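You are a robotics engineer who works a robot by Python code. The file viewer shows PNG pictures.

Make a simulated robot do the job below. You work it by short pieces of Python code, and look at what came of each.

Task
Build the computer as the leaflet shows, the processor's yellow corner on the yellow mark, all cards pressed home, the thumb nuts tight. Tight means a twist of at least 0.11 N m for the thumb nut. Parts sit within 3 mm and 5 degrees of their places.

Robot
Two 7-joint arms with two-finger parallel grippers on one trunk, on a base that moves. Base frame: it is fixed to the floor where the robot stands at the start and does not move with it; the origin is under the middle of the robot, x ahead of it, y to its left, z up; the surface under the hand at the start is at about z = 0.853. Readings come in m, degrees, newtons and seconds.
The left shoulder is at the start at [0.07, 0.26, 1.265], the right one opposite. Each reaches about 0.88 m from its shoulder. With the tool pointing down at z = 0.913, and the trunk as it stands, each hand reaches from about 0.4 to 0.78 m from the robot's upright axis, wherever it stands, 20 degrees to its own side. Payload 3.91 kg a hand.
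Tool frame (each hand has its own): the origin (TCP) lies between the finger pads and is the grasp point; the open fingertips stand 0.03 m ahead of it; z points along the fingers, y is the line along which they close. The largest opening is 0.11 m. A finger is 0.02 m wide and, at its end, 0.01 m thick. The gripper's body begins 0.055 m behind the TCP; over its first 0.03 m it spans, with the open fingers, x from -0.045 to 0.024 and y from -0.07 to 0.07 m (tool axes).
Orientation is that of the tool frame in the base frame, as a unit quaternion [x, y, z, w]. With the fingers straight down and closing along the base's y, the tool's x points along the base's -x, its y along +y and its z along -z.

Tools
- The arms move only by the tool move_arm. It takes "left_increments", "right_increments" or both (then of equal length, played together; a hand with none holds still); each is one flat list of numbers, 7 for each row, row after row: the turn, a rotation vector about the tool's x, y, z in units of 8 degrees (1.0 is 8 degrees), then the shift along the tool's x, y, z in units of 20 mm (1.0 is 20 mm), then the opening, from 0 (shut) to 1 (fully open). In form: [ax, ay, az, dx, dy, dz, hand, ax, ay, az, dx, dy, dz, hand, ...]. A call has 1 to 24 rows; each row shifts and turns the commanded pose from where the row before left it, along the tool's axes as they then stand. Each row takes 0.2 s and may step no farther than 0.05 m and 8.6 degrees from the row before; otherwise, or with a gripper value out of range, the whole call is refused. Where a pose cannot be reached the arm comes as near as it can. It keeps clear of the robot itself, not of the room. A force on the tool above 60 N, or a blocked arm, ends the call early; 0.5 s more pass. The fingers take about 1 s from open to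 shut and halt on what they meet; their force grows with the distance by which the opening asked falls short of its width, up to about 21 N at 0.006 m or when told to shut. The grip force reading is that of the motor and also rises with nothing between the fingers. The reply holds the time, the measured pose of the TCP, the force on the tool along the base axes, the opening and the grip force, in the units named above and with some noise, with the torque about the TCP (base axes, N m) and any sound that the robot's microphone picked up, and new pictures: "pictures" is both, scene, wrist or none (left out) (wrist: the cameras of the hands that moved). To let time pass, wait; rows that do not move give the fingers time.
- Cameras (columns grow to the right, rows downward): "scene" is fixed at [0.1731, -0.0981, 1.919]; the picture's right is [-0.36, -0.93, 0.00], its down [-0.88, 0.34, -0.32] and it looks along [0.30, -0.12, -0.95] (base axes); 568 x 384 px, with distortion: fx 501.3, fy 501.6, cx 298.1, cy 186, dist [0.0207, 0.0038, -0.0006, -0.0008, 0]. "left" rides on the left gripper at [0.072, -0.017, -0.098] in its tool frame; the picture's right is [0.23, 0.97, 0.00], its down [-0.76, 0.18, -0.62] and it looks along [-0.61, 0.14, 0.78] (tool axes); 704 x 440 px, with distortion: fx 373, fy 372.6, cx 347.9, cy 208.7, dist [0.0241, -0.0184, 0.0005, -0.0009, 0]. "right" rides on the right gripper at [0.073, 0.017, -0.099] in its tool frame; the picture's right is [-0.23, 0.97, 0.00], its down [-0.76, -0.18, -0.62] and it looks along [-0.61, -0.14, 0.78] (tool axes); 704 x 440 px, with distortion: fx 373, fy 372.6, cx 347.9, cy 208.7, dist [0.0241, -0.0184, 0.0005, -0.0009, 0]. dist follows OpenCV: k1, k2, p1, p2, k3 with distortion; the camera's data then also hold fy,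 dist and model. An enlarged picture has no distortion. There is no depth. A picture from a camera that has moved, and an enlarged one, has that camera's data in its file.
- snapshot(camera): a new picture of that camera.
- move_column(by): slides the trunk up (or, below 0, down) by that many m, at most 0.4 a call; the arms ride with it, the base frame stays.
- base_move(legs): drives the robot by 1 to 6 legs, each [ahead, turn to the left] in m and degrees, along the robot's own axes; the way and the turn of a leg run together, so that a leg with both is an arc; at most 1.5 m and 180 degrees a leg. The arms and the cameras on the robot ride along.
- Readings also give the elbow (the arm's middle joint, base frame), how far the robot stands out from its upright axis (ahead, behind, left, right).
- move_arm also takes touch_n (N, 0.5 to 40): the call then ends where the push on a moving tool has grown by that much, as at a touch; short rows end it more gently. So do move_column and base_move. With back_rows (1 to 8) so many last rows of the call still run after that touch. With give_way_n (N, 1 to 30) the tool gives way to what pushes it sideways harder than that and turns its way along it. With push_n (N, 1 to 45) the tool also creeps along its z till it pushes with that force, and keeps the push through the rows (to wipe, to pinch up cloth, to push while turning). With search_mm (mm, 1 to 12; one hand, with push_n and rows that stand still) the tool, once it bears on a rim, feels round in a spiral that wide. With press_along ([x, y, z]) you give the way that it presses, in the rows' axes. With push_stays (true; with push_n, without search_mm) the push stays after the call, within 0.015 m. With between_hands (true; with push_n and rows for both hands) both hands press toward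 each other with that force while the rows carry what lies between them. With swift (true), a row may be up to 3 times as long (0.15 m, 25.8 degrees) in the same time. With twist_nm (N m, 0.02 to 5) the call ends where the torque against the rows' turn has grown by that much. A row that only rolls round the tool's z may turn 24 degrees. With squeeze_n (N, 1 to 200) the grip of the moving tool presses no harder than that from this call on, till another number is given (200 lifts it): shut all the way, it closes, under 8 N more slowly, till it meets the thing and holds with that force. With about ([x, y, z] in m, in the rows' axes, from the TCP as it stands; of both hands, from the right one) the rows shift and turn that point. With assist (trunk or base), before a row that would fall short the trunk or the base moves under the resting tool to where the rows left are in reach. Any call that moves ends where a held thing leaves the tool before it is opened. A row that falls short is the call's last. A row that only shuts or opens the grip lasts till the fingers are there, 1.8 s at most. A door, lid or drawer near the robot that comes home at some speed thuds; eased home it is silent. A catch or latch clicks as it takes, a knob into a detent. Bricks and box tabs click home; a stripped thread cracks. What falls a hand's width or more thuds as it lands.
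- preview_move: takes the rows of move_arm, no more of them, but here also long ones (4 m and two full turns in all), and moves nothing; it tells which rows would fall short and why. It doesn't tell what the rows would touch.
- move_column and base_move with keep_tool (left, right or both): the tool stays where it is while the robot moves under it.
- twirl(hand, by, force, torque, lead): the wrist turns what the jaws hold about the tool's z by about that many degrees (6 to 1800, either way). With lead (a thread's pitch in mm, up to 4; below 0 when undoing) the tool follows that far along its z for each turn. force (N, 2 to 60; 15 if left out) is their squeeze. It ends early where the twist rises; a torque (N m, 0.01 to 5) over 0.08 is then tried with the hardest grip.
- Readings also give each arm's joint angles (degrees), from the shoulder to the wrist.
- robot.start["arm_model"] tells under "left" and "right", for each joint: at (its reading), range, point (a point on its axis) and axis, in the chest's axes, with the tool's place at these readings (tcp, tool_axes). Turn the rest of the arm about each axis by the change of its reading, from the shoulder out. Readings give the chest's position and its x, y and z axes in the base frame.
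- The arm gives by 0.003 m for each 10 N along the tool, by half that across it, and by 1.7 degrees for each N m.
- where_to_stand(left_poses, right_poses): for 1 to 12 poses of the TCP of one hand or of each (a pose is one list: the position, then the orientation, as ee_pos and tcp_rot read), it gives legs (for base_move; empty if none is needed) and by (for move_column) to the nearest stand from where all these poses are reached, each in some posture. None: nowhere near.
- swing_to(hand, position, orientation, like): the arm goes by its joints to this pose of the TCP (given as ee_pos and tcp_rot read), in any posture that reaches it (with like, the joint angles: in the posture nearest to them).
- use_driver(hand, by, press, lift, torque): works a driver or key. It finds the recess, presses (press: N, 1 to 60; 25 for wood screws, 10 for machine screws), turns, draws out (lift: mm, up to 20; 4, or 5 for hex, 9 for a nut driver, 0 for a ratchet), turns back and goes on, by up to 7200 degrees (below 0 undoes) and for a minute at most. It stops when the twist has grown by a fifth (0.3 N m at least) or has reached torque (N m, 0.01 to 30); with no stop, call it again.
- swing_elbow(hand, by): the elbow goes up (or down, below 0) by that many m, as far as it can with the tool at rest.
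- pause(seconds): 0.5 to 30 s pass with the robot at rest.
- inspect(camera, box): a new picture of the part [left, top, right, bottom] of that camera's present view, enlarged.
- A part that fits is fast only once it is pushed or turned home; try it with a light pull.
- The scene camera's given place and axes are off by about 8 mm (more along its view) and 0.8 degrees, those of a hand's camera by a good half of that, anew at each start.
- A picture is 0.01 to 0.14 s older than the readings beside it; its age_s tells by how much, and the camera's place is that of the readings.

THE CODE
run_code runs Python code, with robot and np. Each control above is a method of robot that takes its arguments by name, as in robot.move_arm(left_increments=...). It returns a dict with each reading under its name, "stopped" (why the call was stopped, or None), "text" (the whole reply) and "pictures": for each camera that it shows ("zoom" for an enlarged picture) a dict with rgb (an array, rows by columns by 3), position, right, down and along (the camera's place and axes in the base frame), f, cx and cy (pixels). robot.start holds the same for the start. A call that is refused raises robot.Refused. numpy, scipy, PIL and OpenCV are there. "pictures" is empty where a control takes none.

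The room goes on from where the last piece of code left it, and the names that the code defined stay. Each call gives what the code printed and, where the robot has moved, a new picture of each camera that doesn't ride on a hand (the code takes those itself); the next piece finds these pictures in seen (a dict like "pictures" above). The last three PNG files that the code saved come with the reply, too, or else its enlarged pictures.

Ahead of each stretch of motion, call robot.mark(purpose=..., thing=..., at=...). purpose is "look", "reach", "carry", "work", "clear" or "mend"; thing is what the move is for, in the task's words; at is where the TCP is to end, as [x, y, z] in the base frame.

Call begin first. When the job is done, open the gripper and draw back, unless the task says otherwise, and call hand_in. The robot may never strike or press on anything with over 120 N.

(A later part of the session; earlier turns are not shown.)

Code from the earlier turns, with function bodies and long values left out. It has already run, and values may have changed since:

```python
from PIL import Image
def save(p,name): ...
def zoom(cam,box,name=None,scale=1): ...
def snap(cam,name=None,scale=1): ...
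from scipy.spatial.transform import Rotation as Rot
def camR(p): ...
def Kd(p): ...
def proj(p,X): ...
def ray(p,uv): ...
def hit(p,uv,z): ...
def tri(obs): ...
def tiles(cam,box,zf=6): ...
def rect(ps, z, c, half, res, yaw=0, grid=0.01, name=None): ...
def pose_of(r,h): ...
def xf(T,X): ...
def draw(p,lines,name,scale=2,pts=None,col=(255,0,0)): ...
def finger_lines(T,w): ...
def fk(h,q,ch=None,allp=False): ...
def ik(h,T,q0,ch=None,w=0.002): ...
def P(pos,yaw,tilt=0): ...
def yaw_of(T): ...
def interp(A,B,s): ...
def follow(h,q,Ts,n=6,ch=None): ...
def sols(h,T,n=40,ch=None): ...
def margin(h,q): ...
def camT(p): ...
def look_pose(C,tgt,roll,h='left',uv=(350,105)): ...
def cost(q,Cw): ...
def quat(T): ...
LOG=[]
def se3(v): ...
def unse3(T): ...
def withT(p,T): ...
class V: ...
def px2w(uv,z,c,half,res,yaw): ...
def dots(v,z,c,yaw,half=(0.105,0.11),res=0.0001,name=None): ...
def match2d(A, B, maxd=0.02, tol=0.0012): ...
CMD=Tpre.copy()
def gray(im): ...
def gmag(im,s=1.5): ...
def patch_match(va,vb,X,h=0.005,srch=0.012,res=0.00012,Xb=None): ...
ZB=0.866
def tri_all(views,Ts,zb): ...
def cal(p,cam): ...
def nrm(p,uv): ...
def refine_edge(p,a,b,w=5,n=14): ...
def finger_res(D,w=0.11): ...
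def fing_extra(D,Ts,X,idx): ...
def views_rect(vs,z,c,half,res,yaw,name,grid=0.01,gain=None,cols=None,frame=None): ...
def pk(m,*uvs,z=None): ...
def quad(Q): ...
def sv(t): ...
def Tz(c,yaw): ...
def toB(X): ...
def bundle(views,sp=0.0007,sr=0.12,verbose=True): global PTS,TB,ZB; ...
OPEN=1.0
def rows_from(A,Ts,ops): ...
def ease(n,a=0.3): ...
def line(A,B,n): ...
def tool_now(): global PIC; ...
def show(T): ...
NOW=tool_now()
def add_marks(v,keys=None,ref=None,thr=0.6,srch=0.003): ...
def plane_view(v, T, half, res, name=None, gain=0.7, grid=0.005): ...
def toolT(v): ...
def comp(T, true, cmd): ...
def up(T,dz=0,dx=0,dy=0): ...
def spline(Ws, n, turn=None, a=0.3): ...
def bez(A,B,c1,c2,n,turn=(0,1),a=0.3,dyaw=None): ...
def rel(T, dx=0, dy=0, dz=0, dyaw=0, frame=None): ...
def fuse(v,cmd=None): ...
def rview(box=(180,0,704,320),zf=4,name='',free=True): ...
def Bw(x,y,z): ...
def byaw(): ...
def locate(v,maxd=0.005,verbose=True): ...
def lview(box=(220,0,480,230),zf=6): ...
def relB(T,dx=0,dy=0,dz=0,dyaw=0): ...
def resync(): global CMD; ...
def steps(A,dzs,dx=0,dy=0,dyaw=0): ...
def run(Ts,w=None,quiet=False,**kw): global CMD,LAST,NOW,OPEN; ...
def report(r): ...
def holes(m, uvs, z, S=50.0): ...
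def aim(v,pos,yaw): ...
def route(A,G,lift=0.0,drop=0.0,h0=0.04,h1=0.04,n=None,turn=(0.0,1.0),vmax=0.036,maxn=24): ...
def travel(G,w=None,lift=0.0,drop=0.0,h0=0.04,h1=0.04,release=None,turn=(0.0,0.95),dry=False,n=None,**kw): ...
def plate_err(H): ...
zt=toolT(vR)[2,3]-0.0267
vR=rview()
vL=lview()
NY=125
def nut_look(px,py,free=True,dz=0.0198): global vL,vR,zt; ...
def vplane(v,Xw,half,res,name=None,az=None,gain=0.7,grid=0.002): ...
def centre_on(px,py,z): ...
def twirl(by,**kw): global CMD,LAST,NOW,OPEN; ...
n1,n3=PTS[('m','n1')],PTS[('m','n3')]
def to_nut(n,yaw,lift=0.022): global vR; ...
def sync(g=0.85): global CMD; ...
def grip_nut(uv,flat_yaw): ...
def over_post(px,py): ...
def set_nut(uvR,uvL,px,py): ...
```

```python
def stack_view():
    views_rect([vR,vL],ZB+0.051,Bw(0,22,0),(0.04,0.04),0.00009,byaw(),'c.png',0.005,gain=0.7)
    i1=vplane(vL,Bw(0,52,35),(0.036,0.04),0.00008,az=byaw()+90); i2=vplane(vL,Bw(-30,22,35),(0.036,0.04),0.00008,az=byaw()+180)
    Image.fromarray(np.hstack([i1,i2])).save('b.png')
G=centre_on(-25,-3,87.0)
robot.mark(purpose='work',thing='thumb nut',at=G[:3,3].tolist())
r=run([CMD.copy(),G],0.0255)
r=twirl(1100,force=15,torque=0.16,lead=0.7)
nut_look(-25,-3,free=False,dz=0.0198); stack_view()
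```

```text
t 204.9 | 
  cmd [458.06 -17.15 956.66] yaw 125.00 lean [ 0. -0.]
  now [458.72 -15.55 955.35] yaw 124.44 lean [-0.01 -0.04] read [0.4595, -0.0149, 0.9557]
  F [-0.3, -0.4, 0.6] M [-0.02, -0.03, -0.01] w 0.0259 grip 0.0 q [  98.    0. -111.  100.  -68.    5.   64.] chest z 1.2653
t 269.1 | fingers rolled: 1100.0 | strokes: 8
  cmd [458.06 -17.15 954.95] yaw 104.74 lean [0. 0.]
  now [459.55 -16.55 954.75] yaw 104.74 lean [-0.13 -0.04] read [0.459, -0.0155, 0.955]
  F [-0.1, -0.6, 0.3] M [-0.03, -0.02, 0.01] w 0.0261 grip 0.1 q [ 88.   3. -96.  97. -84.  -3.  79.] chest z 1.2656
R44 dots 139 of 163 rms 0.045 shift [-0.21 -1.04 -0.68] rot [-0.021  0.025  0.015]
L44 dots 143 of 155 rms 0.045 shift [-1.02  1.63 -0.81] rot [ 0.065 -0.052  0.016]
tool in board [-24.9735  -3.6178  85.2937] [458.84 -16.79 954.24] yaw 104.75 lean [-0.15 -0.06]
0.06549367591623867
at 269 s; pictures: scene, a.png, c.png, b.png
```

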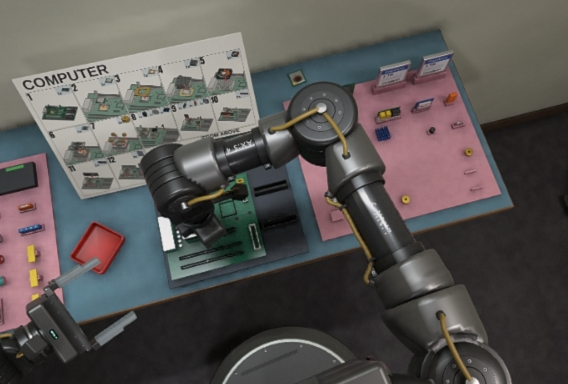

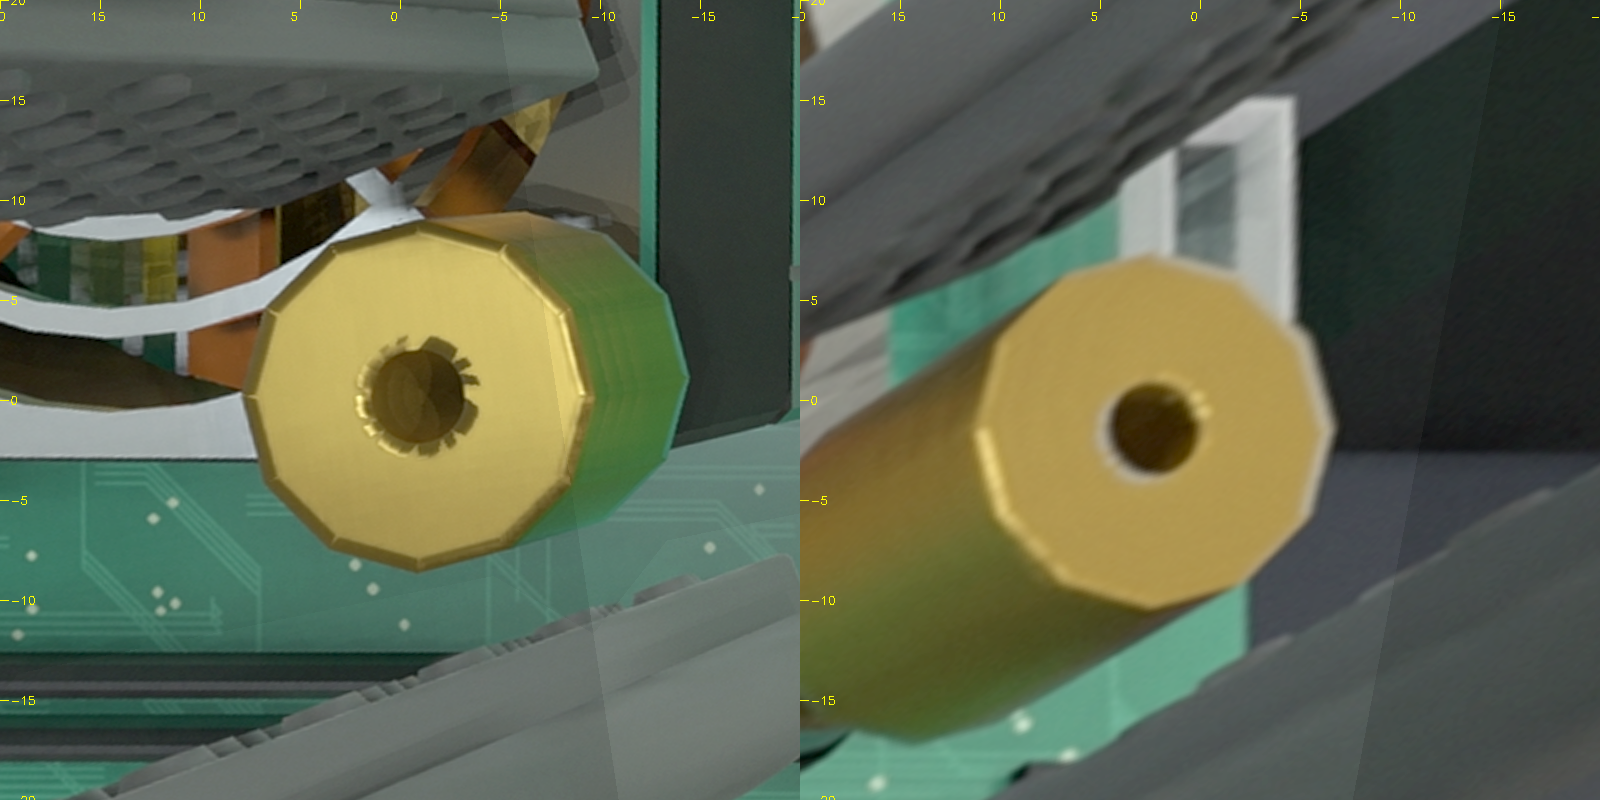

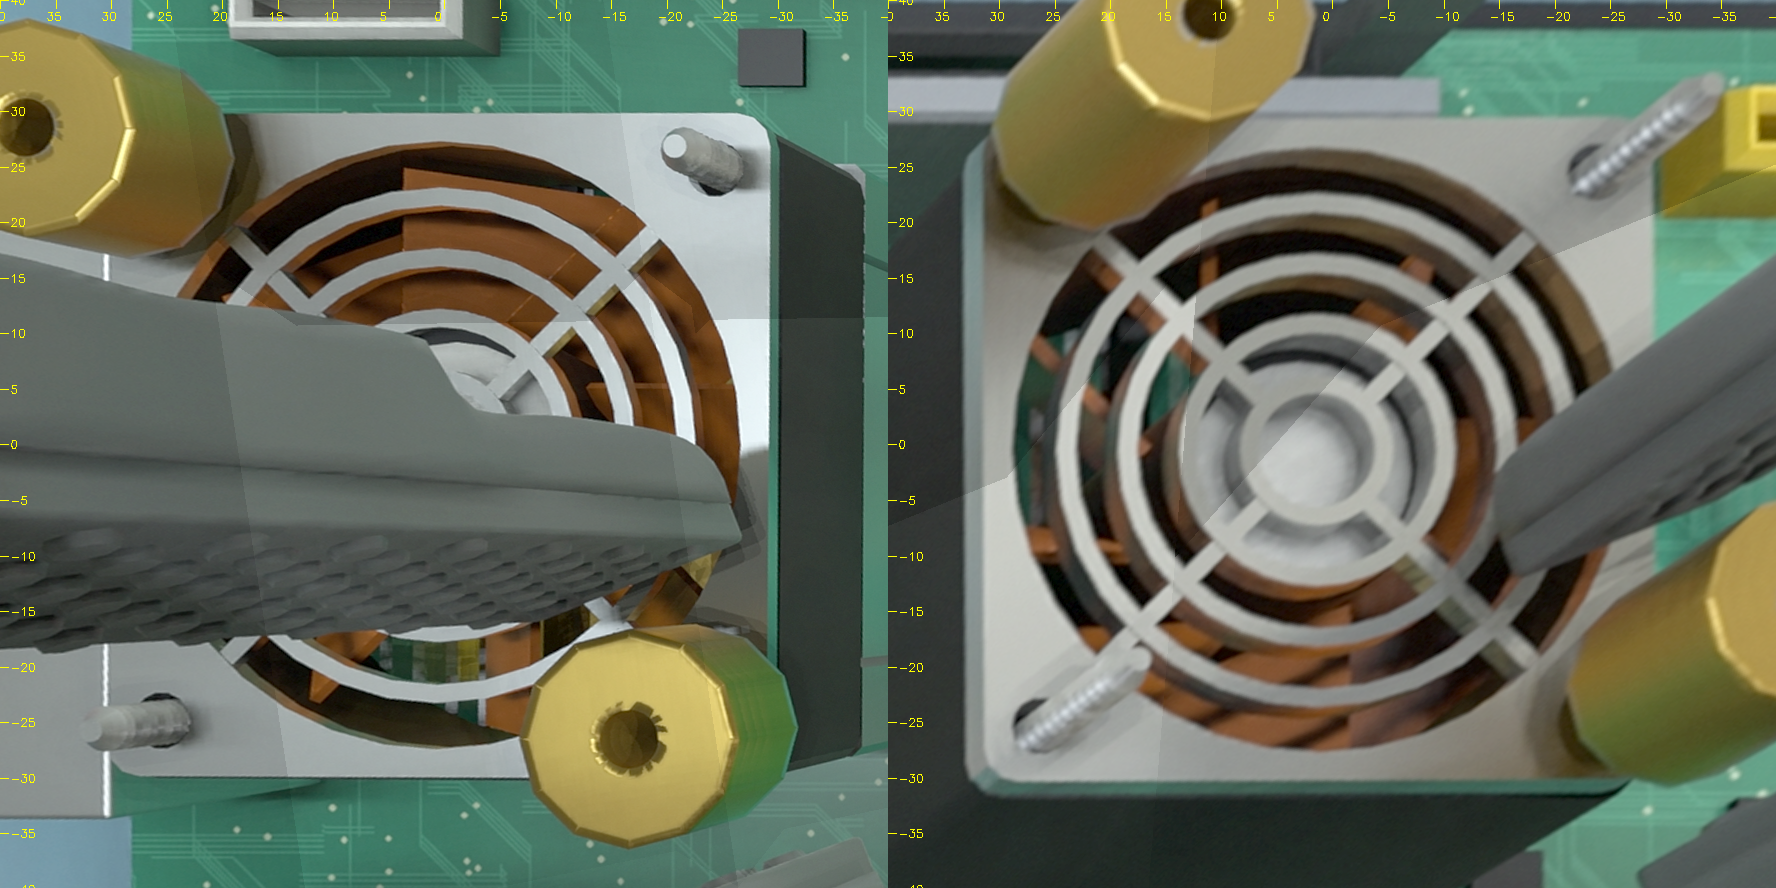

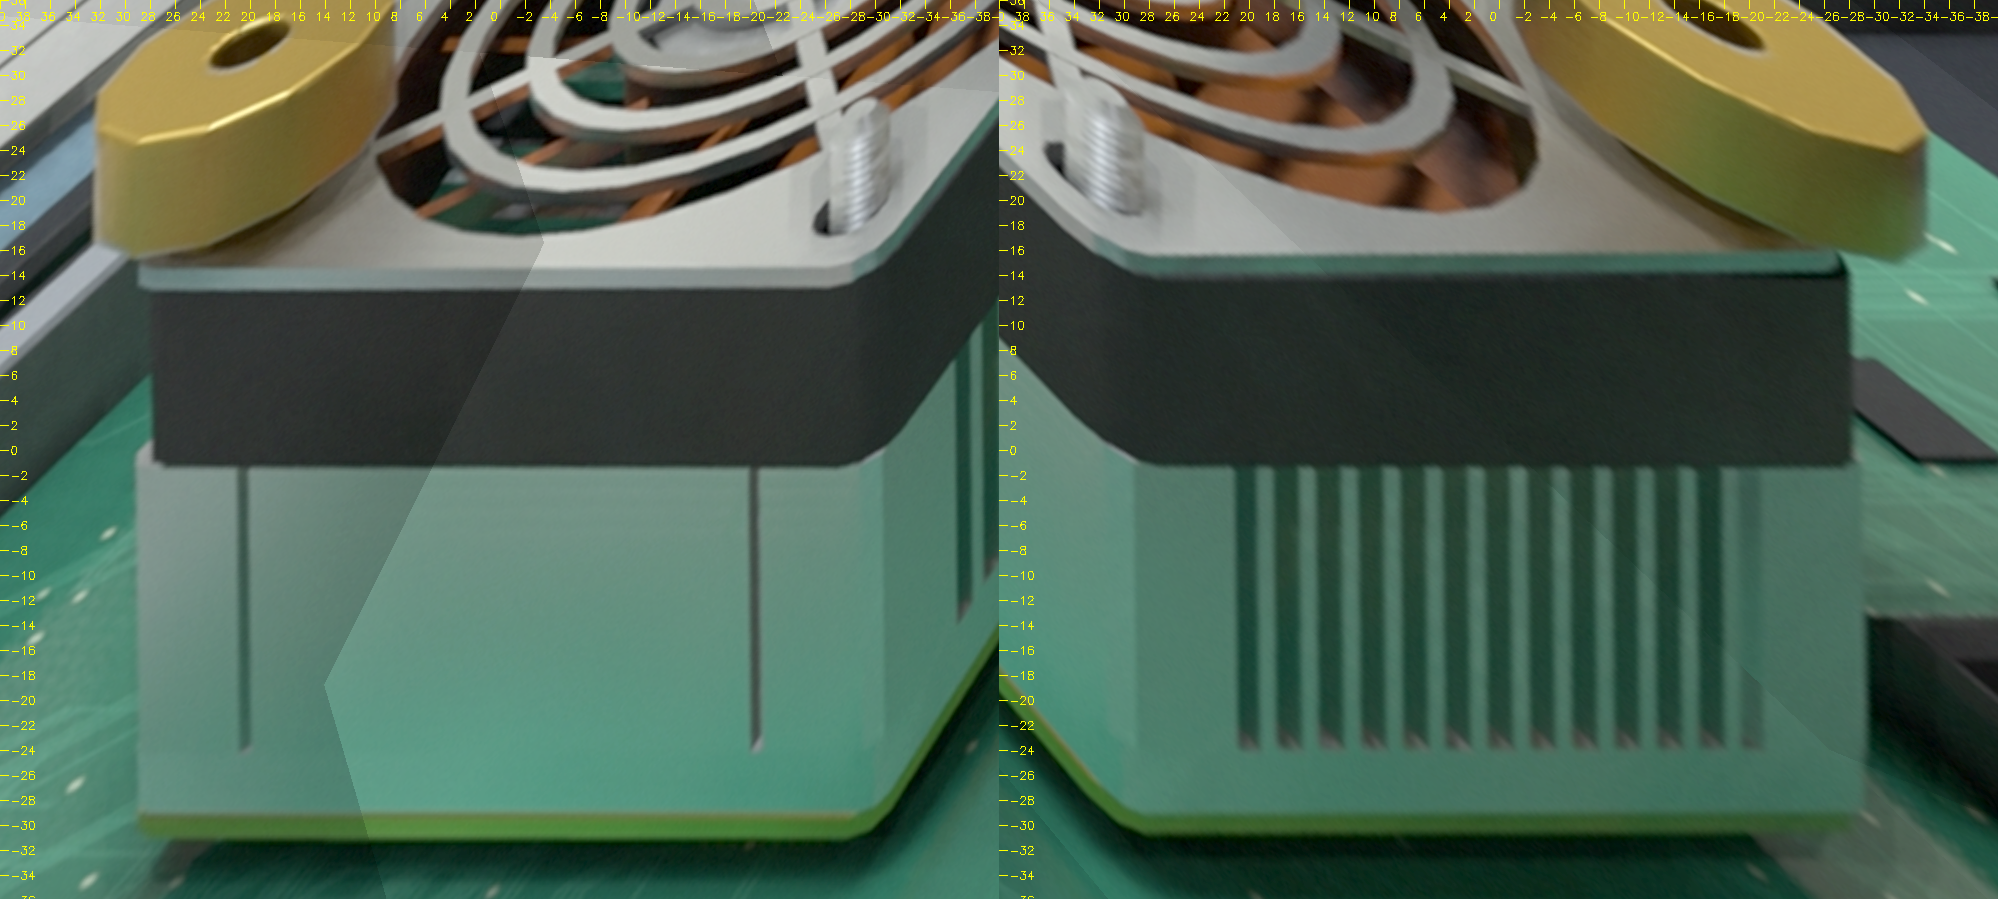

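```python
print('nut2',toB(pk('a',(418,397),(1154,429)))*1000)
views_rect([vR,vL],ZB+0.0635,Bw(25,47,0),(0.012,0.012),0.00004,byaw(),'a.png',0.005,gain=0.7)
print('grille',toB(pk('c',(660,240),(1532,234)))*1000,toB(pk('c',(712,166),(1594,170)))*1000)
i1=vplane(vL,Bw(25,47,55),(0.016,0.014),0.00004); i2=vplane(vL,Bw(-25,-3,55),(0.016,0.014),0.00004)
Image.fromarray(np.hstack([i1,i2])).save('b.png')
```

```text
nut2 [-25.0572  -2.9128  63.9313]
   pick residual mm 0.49
grille [18.9907  3.2944 50.3606] [25.0861 -1.9408 50.7054]
at 269 s; pictures: a.png, b.png
```

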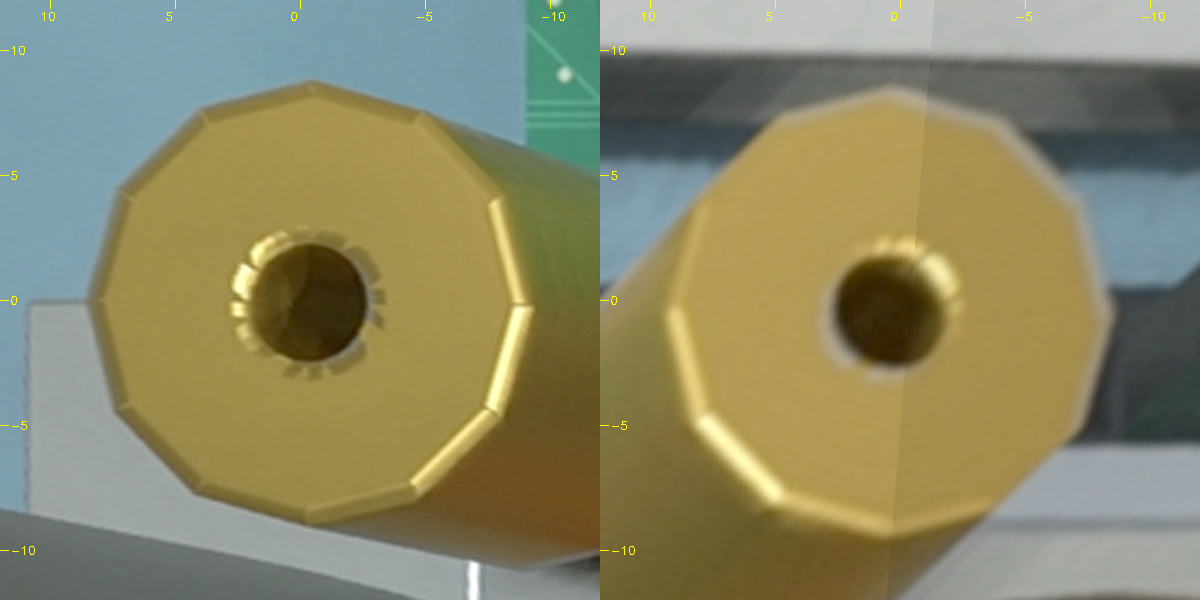

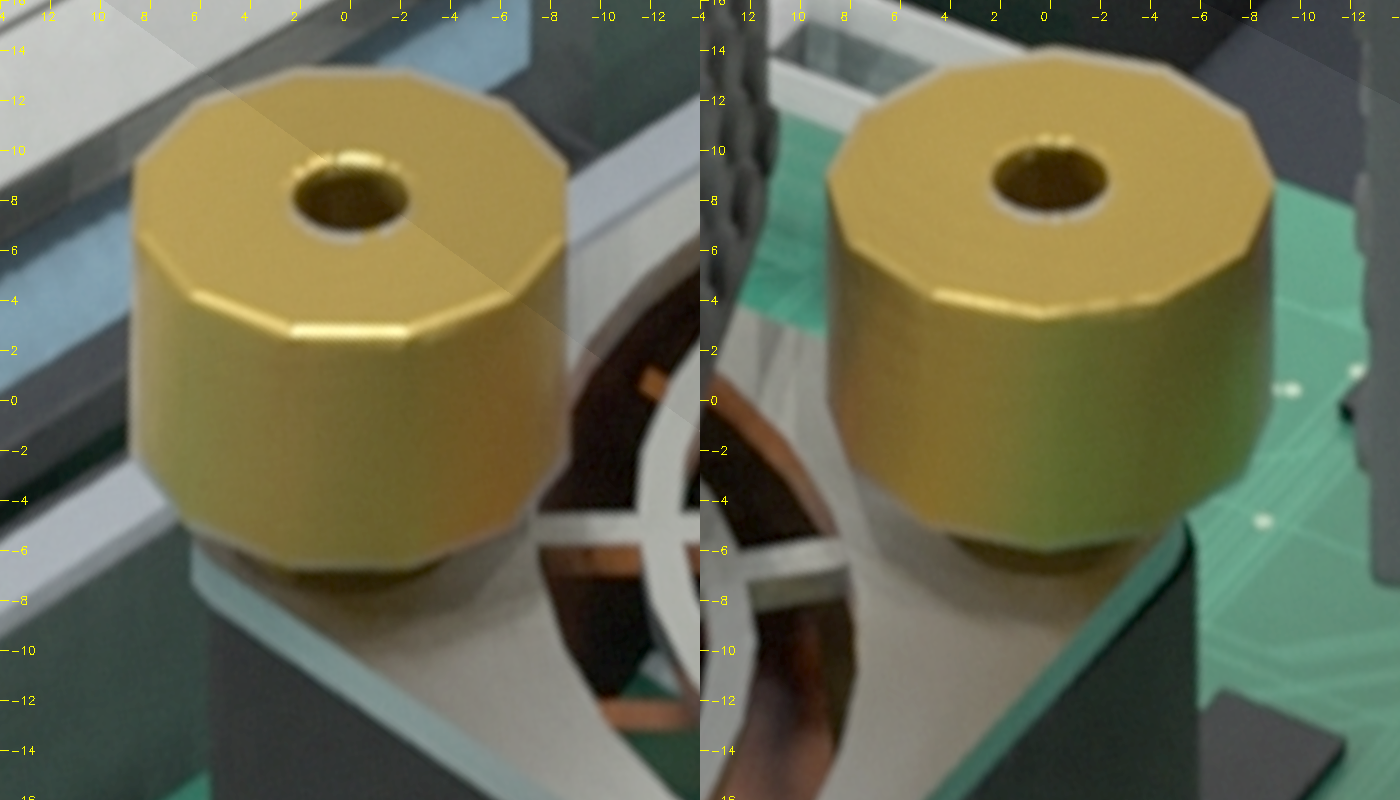

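```python
r=twirl(720,force=15,torque=0.16,lead=0.7); print(r['stopped'])
nut_look(-25,-3,free=False,dz=0.0215); stack_view()
```

```text
t 316.9 | fingers rolled: 338.0 | strokes: 7 | stopped: the twist at the wrist rose to the torque asked for
  cmd [458.06 -17.15 953.94] yaw 120.01 lean [0. 0.]
  now [459.64 -16.24 954.09] yaw 120.01 lean [-0.1  -1.01] read [0.4588, -0.0166, 0.9539]
  F [0.2, -0.3, 0.2] M [0.03, 0.04, -0.01] w 0.026 grip 0.1 q [ 88.   2. -97.  96. -84.  -2.  64.] chest z 1.2656
the twist at the wrist rose to the torque asked for
R45 dots 131 of 158 rms 0.049 shift [ 0.59 -0.12 -0.45] rot [ 0.019 -0.084  0.017]
L45 dots 142 of 156 rms 0.045 shift [-1.09  1.65 -0.84] rot [ 0.065 -0.054  0.02 ]
tool in board [-24.1499  -3.3447  84.5289] [459.69 -16.62 953.48] yaw 120.03 lean [-0.02 -0.99]
0.06302894801768533
at 317 s; pictures: scene, a.png, c.png, b.png
```

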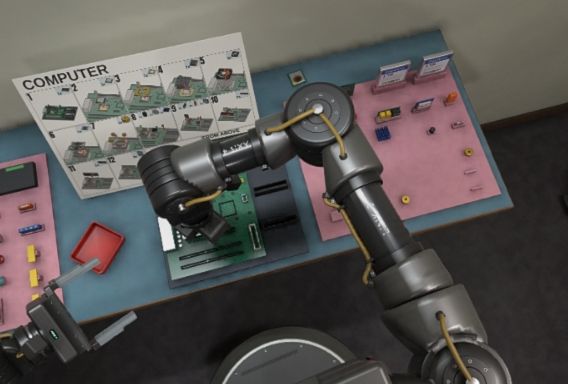

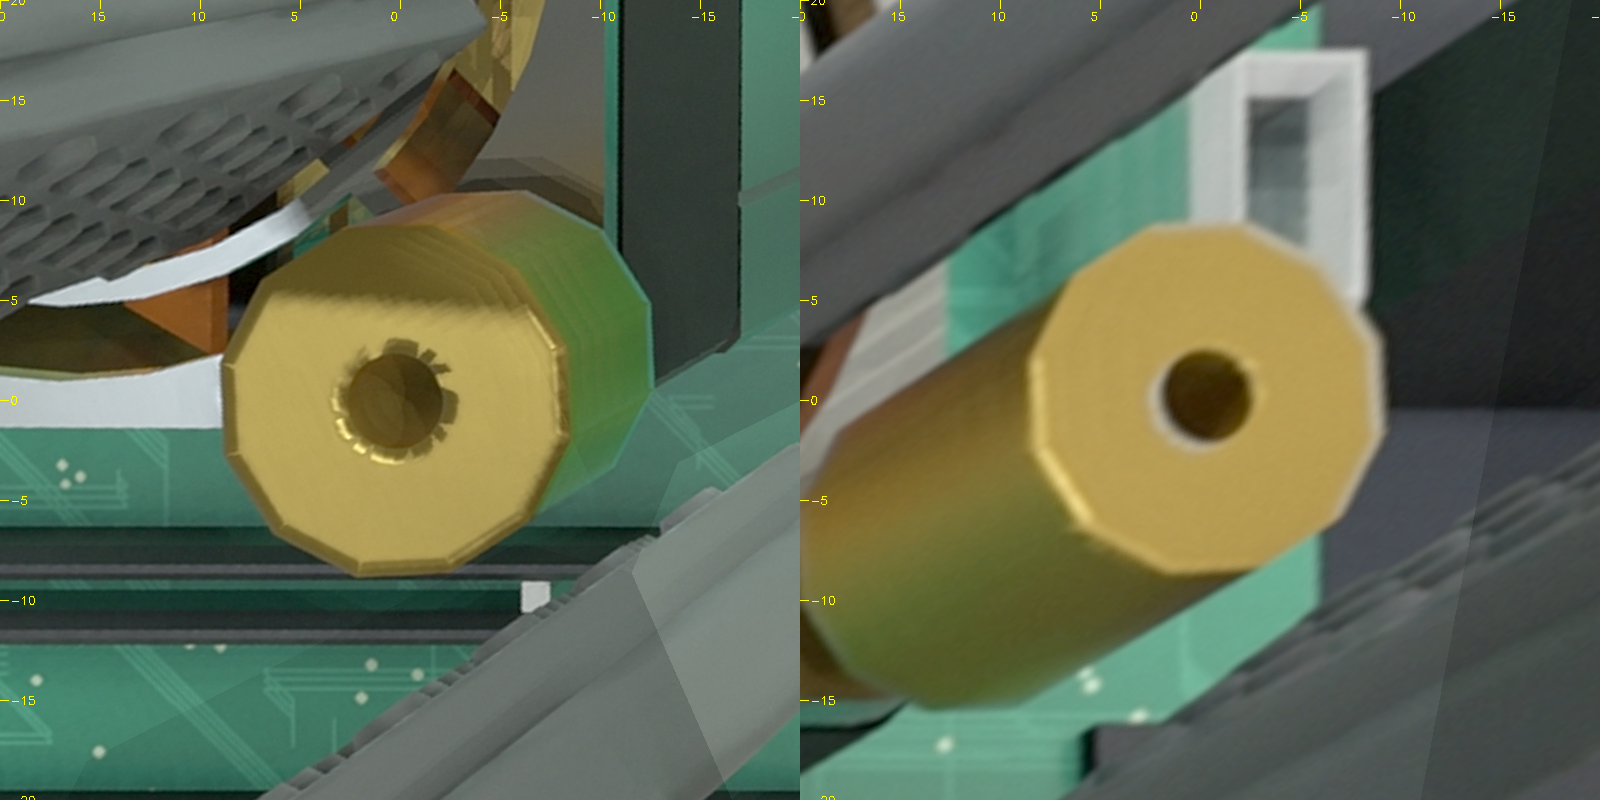

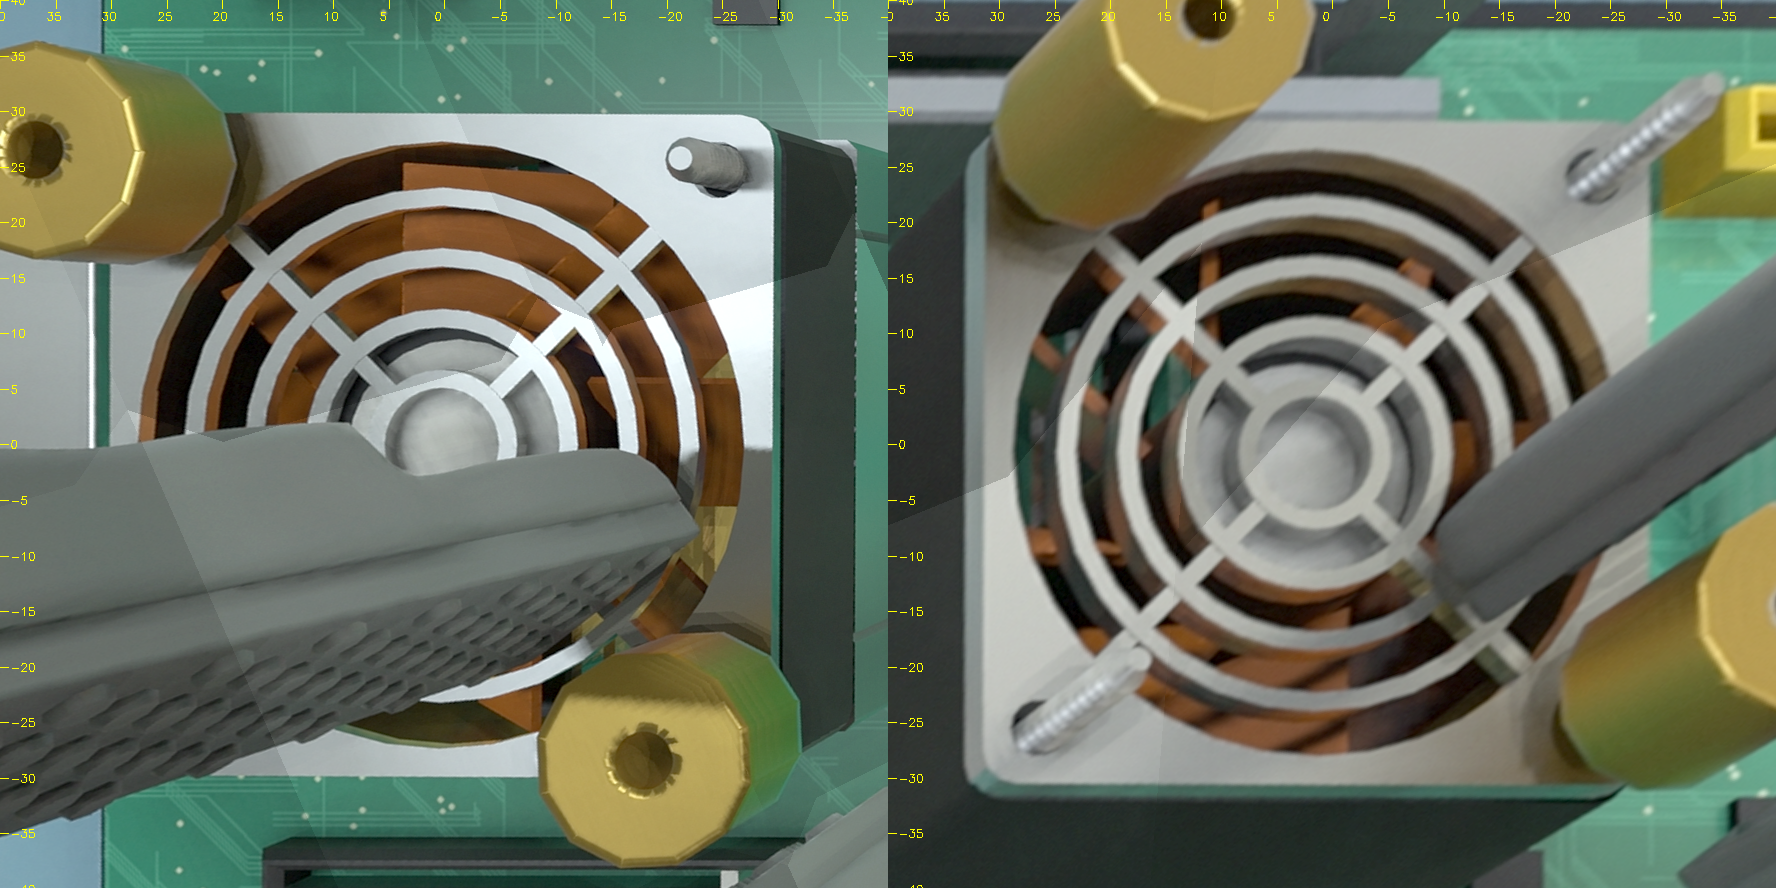

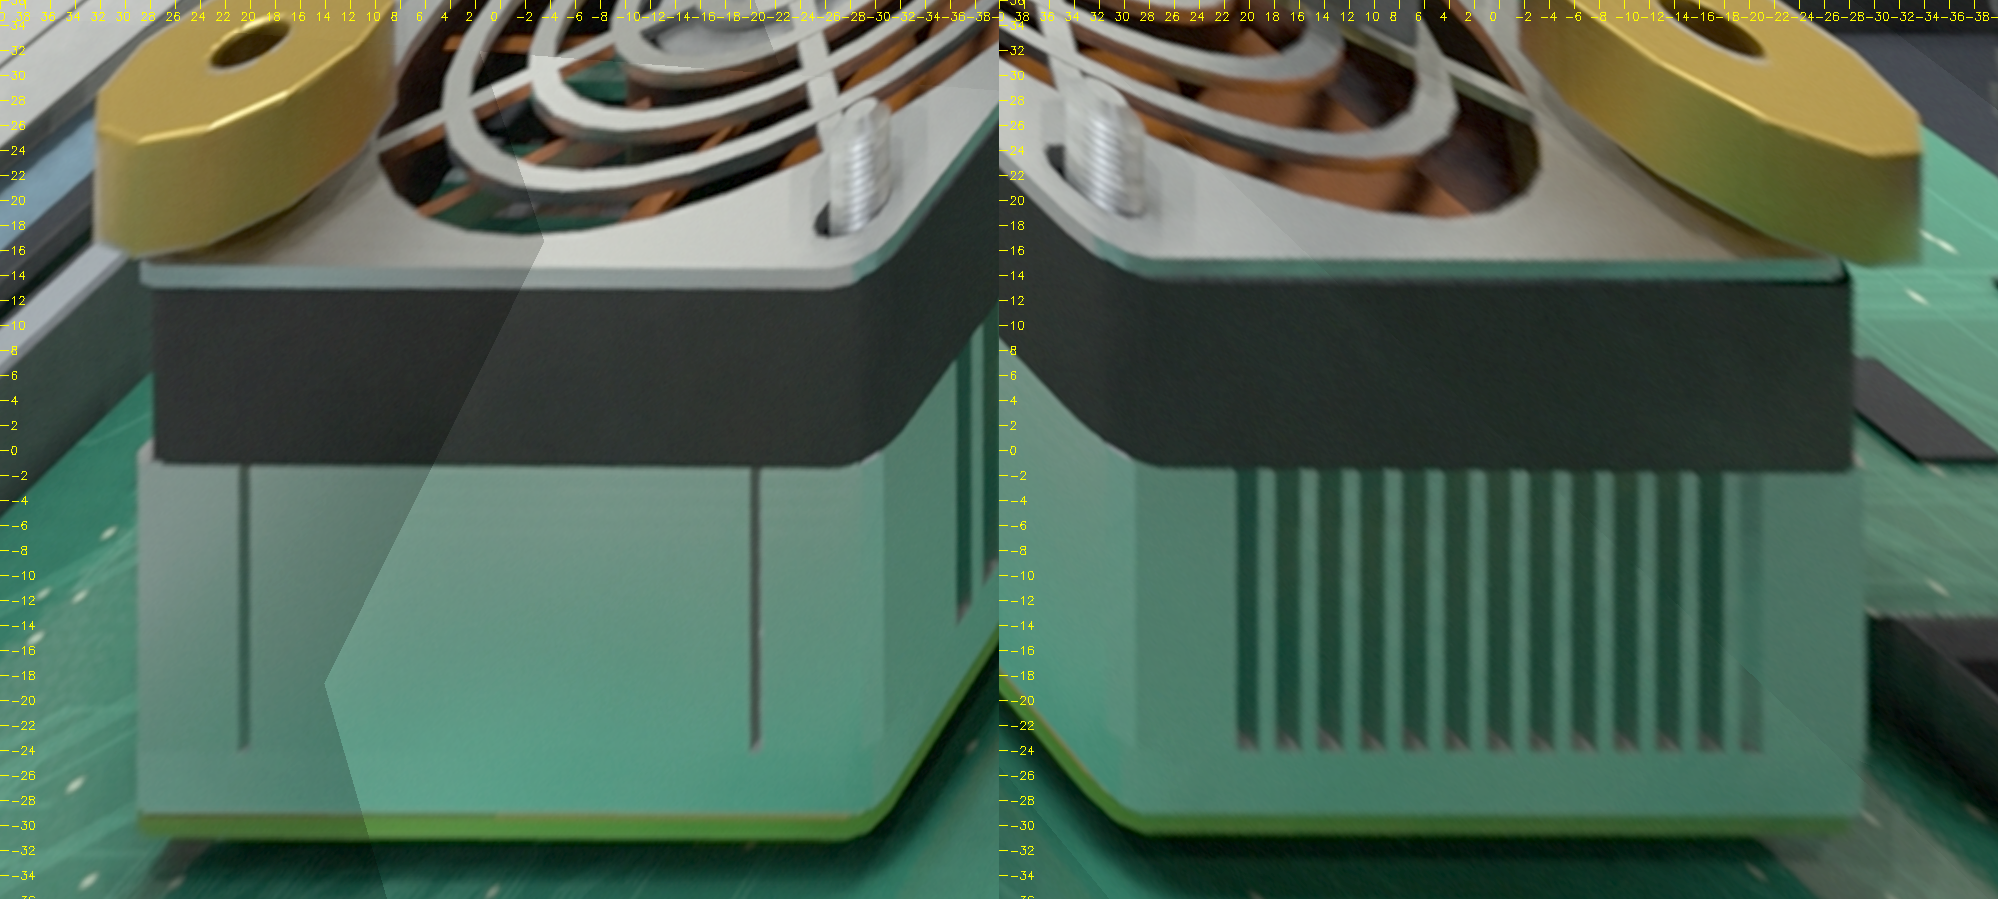

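```python
def to_nut(n,yaw,lift=0.022,h=0.012):
    global vR
    G=P([n[0],n[1],0.868+0.030+h],yaw)
    robot.mark(purpose='reach',thing='thumb nut',at=[n[0],n[1],0.888])
    r=travel(G,0.030,lift=lift,h0=0.04,h1=0.09)
    sync(); vR=rview((200,40,520,260),5)
    views_rect([vR],0.868,n,(0.02,0.02),0.00005,0,'a.png',0.005,gain=0.8)
sync(0.6)
to_nut(n3,106.5,h=0.014)
```

```text
t 320.7 | 
  cmd [ 379.58 -429.32  912.  ] yaw 106.50 lean [ 0. -0.]
  now [ 380.84 -428.45  915.91] yaw 106.31 lean [0.02 0.01] read [0.3803, -0.4298, 0.9156]
  F [0.3, -0.4, 0.7] M [0.0, 0.01, 0.04] w 0.0303 grip 0.1 q [  98.   66. -121.  121.  -68.   -9.   36.] chest z 1.2656
at 321 s; pictures: scene, a.png
```

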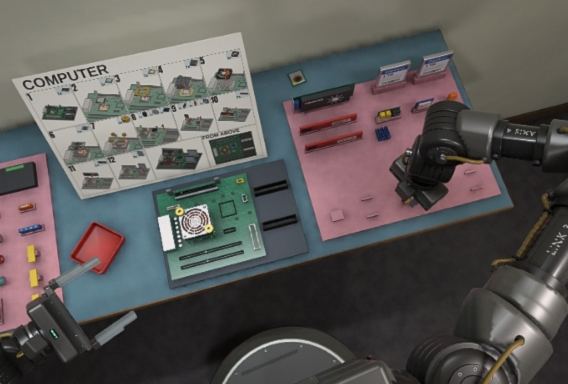

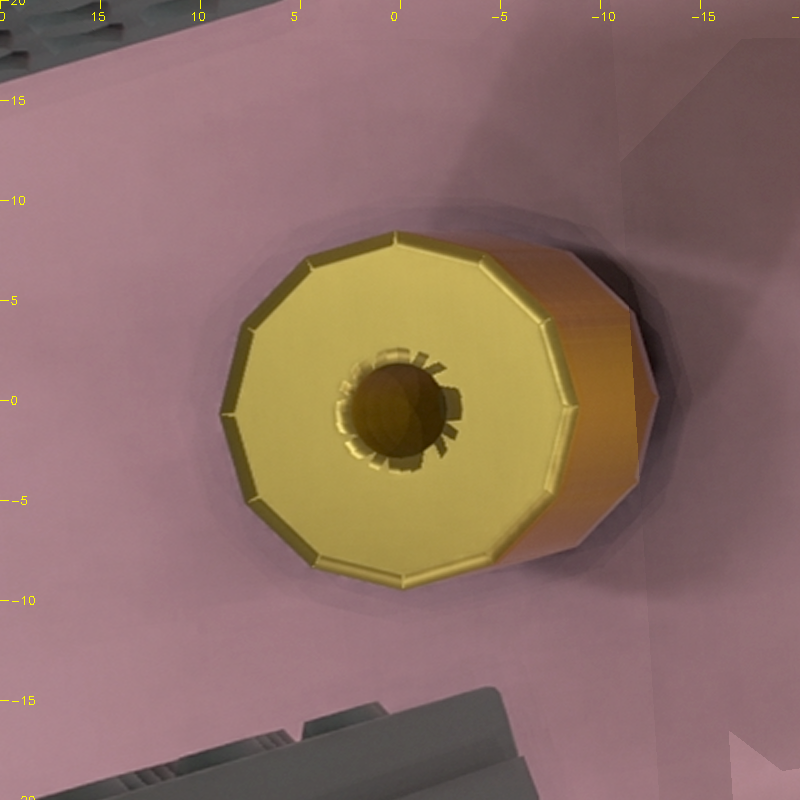

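```python
def est_pos(): return (NOW[:3,3]+4*np.array(LAST['right_ee_pos']))/5
def learn(A):
    # rows are relative: a drift over a long way tells how my tracked command is turned against the real one
    global CMD
    dp=CMD[:3,3]-A[:3,3]; e=est_pos()-CMD[:3,3]; L=np.linalg.norm(dp)
    if L<0.2: return
    u=dp/L; d=np.cross(dp,e)/L**2*(0.8 if np.linalg.norm(e)>0.0018 else 0.3)
    m=Rot.from_matrix(NOW[:3,:3]@CMD[:3,:3].T).as_rotvec(); d=d+0.3*u*(m@u)
    CMD=CMD.copy(); CMD[:3,:3]=Rot.from_rotvec(d).as_matrix()@CMD[:3,:3]; CMD[:3,3]+=e*(0.85 if np.linalg.norm(e)>0.0018 else 0.5)
_travel=travel
def travel(G,*a,**k):
    A=CMD.copy(); r=_travel(G,*a,**k)
    if r is not None and not r['stopped']: learn(A)
    return r
def to_nut(n,yaw,lift=0.022,h=0.012):
    global vR
    G=P([n[0],n[1],0.868+0.030+h],yaw)
    robot.mark(purpose='reach',thing='thumb nut',at=[n[0],n[1],0.888])
    r=travel(G,0.030,lift=lift,h0=0.04,h1=0.09)
    vR=rview((200,40,520,260),5)
    views_rect([vR],0.868,n,(0.02,0.02),0.00005,0,'a.png',0.005,gain=0.8)
def twirl(by,**kw):
    global LAST,NOW,CMD,OPEN
    r=robot.twirl(hand='right',by=by,**kw); LOG.append(r); LAST=r; NOW=tool_now(); sync(1.0)
    OPEN=r['right_gripper_width']/0.11; report(r); return r
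CMD[:3,:3]=Rot.from_euler('x',-0.3,degrees=True).as_matrix()@CMD[:3,:3]
if grip_nut((399,410),106.2): over_post(-25,47)
```

```text
nut [ 0.3791 -0.4293  0.868 ] tool [ 380.41 -429.53  915.66] yaw 106.31 lean [0.02 0.01]
t 322.5 | 
  cmd [ 379.08 -429.27  888.  ] yaw 106.23 lean [-0.  -0.3]
  now [ 379.86 -430.    887.58] yaw 106.39 lean [-0.09 -0.25] read [0.3778, -0.4297, 0.8871]
  F [-0.1, -0.3, 0.3] M [-0.02, 0.02, 0.0] w 0.0159 grip 20.4 q [  94.   65. -122.  119.  -64.  -12.   34.] chest z 1.2657
t 326.7 | 
  cmd [464.18  33.55 965.95] yaw 125.00 lean [ 0. -0.]
  now [462.07  34.33 964.73] yaw 124.87 lean [-0.26 -0.16] read [0.4628, 0.0344, 0.9646]
  F [0.2, -1.0, -0.3] M [-0.02, -0.01, 0.01] w 0.0159 grip 20.7 q [  98.   -7. -110.   91.  -70.    8.   63.] chest z 1.2658
R48 dots 52 of 67 rms 0.04 shift [ 0.12 -0.8  -0.55] rot [ 0.011 -0.035  0.003]
L48 dots 158 of 175 rms 0.045 shift [-0.44  0.33  0.76] rot [ 0.065 -0.051  0.018]
tool in board [-26.848   46.8604  95.1946] [462.92  33.56 964.14] yaw 124.88 lean [-0.22 -0.15]
0.07539458207754479
at 327 s; pictures: scene, a.png, b.png
```

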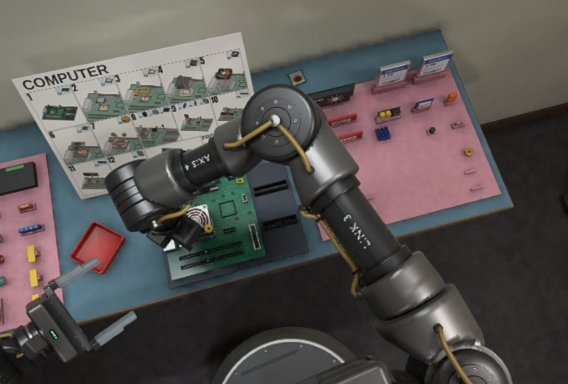

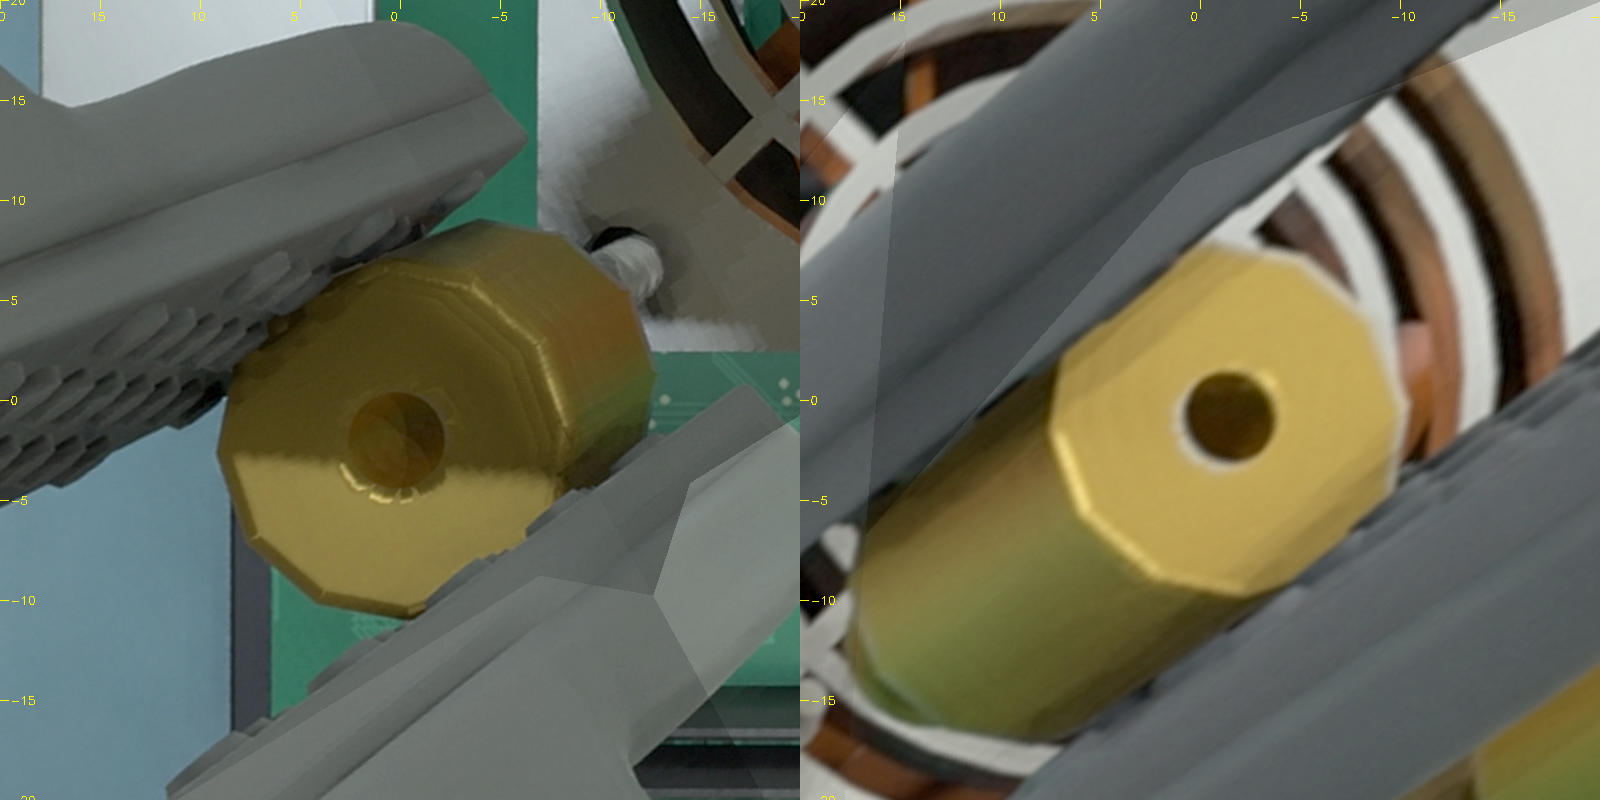

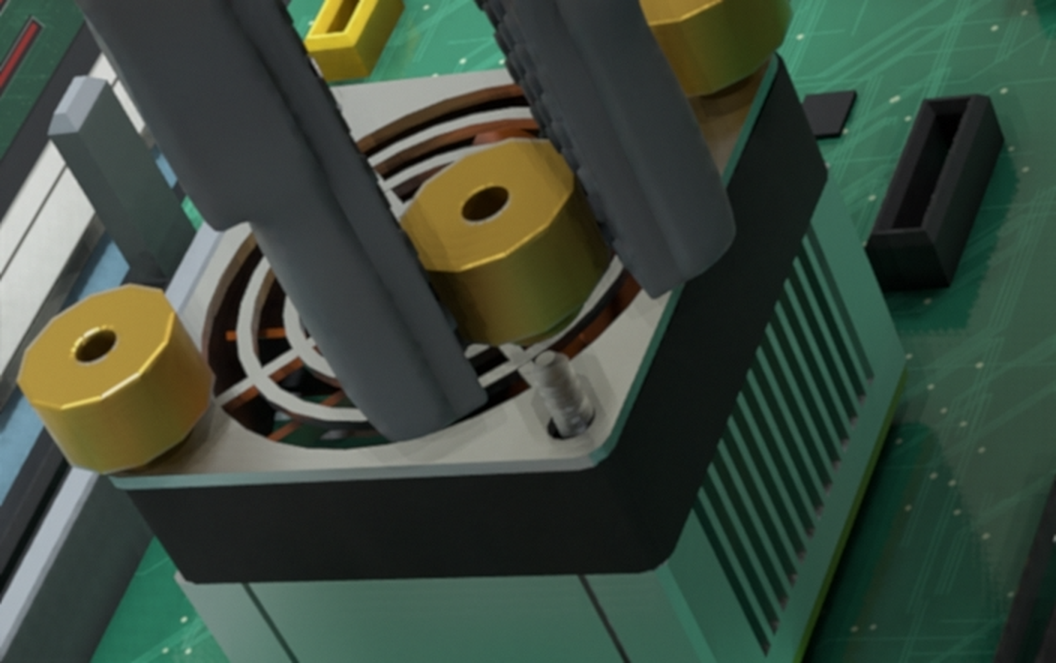

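```python
h=set_nut((397,440),(1229,418),-25,47)
def tighten(px,py,first=True):
    robot.mark(purpose='work',thing='thumb nut',at=Bw(px,py,85).tolist())
    for i in range(3):
        r=twirl(1800 if first and i==0 else 720,force=15,torque=0.16,lead=0.7)
        if r['stopped']: break
    nut_look(px,py,free=False,dz=0.0205); stack_view(); return r
t=toB(toolT(vR)[:3,3]+toolT(vR)[:3,2]*0.022)*1000; print(h,t)
if 0.0653<h<0.067:
    if np.hypot(t[0]+25,t[1]-47)>0.7:
        r=run([CMD.copy(),centre_on(-25,47,86.8)],0.0255)
    r=tighten(-25,47)
```

```text
nut [-26.7104  46.645   76.2787] 0.018915859240799193
t 328.9 | stopped in row 8 (right hand): the force on the tool changed by as much as was asked; the commanded pose now lies on the row's line, as far along as the tool got
  cmd [464.62  34.41 954.58] yaw 125.17 lean [-0.06 -0.13]
  now [465.32  34.55 954.57] yaw 124.94 lean [-0.13 -0.08] read [0.465, 0.0338, 0.9546]
  F [-0.7, -1.3, 1.1] M [0.03, 0.01, -0.05] w 0.0159 grip 21.2 q [  97.   -7. -110.   90.  -69.    7.   62.] chest z 1.2658
R49 dots 50 of 59 rms 0.041 shift [-0.45 -0.36 -0.43] rot [-0.033  0.018 -0.104]
L49 dots 156 of 171 rms 0.043 shift [-0.45  0.51  1.14] rot [ 0.067 -0.053  0.016]
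tool in board [-25.0784  47.1055  85.1815] [464.71  33.59 954.13] yaw 124.83 lean [-0.14 -0.11]
0.0662656612687289
0.0662656612687289 [-25.1284  47.0571  63.1816]
t 392.6 | fingers rolled: 1170.0 | strokes: 8
  cmd [464.91  33.18 952.25] yaw 34.37 lean [-1.04 -0.46]
  now [465.34  33.89 953.24] yaw 34.37 lean [-1.04 -0.46] read [0.4648, 0.033, 0.952]
  F [0.3, -0.3, 0.1] M [0.03, -0.04, 0.02] w 0.0264 grip 0.1 q [ 88.  -5. -97.  86. -84.  -0. 147.] chest z 1.2619
t 427.6 | fingers rolled: 301.0 | strokes: 4 | stopped: it turns too hard, or the strokes slip, at about 0.12 N m
  cmd [465.35  33.04 951.9 ] yaw 52.28 lean [-1.   -0.25]
  now [464.37  33.61 952.3 ] yaw 52.28 lean [-1.   -0.25] read [0.4656, 0.0329, 0.9518]
  F [-0.4, 0.0, -1.3] M [-0.01, -0.02, 0.01] w 0.0264 grip 0.0 q [ 88.  -5. -97.  86. -84.  -0. 129.] chest z 1.2621
R51 dots 71 of 80 rms 0.036 shift [-0.5   0.47 -0.44] rot [ 0.025 -0.017 -0.011]
L51 dots 149 of 166 rms 0.046 shift [-0.44  0.51  1.09] rot [ 0.063 -0.055  0.023]
tool in board [-24.887   47.0798  82.5526] [464.89  33.54 951.5 ] yaw 52.27 lean [-0.98 -0.22]
0.0620525930228264
at 428 s; pictures: scene, a.png, c.png, b.png
```

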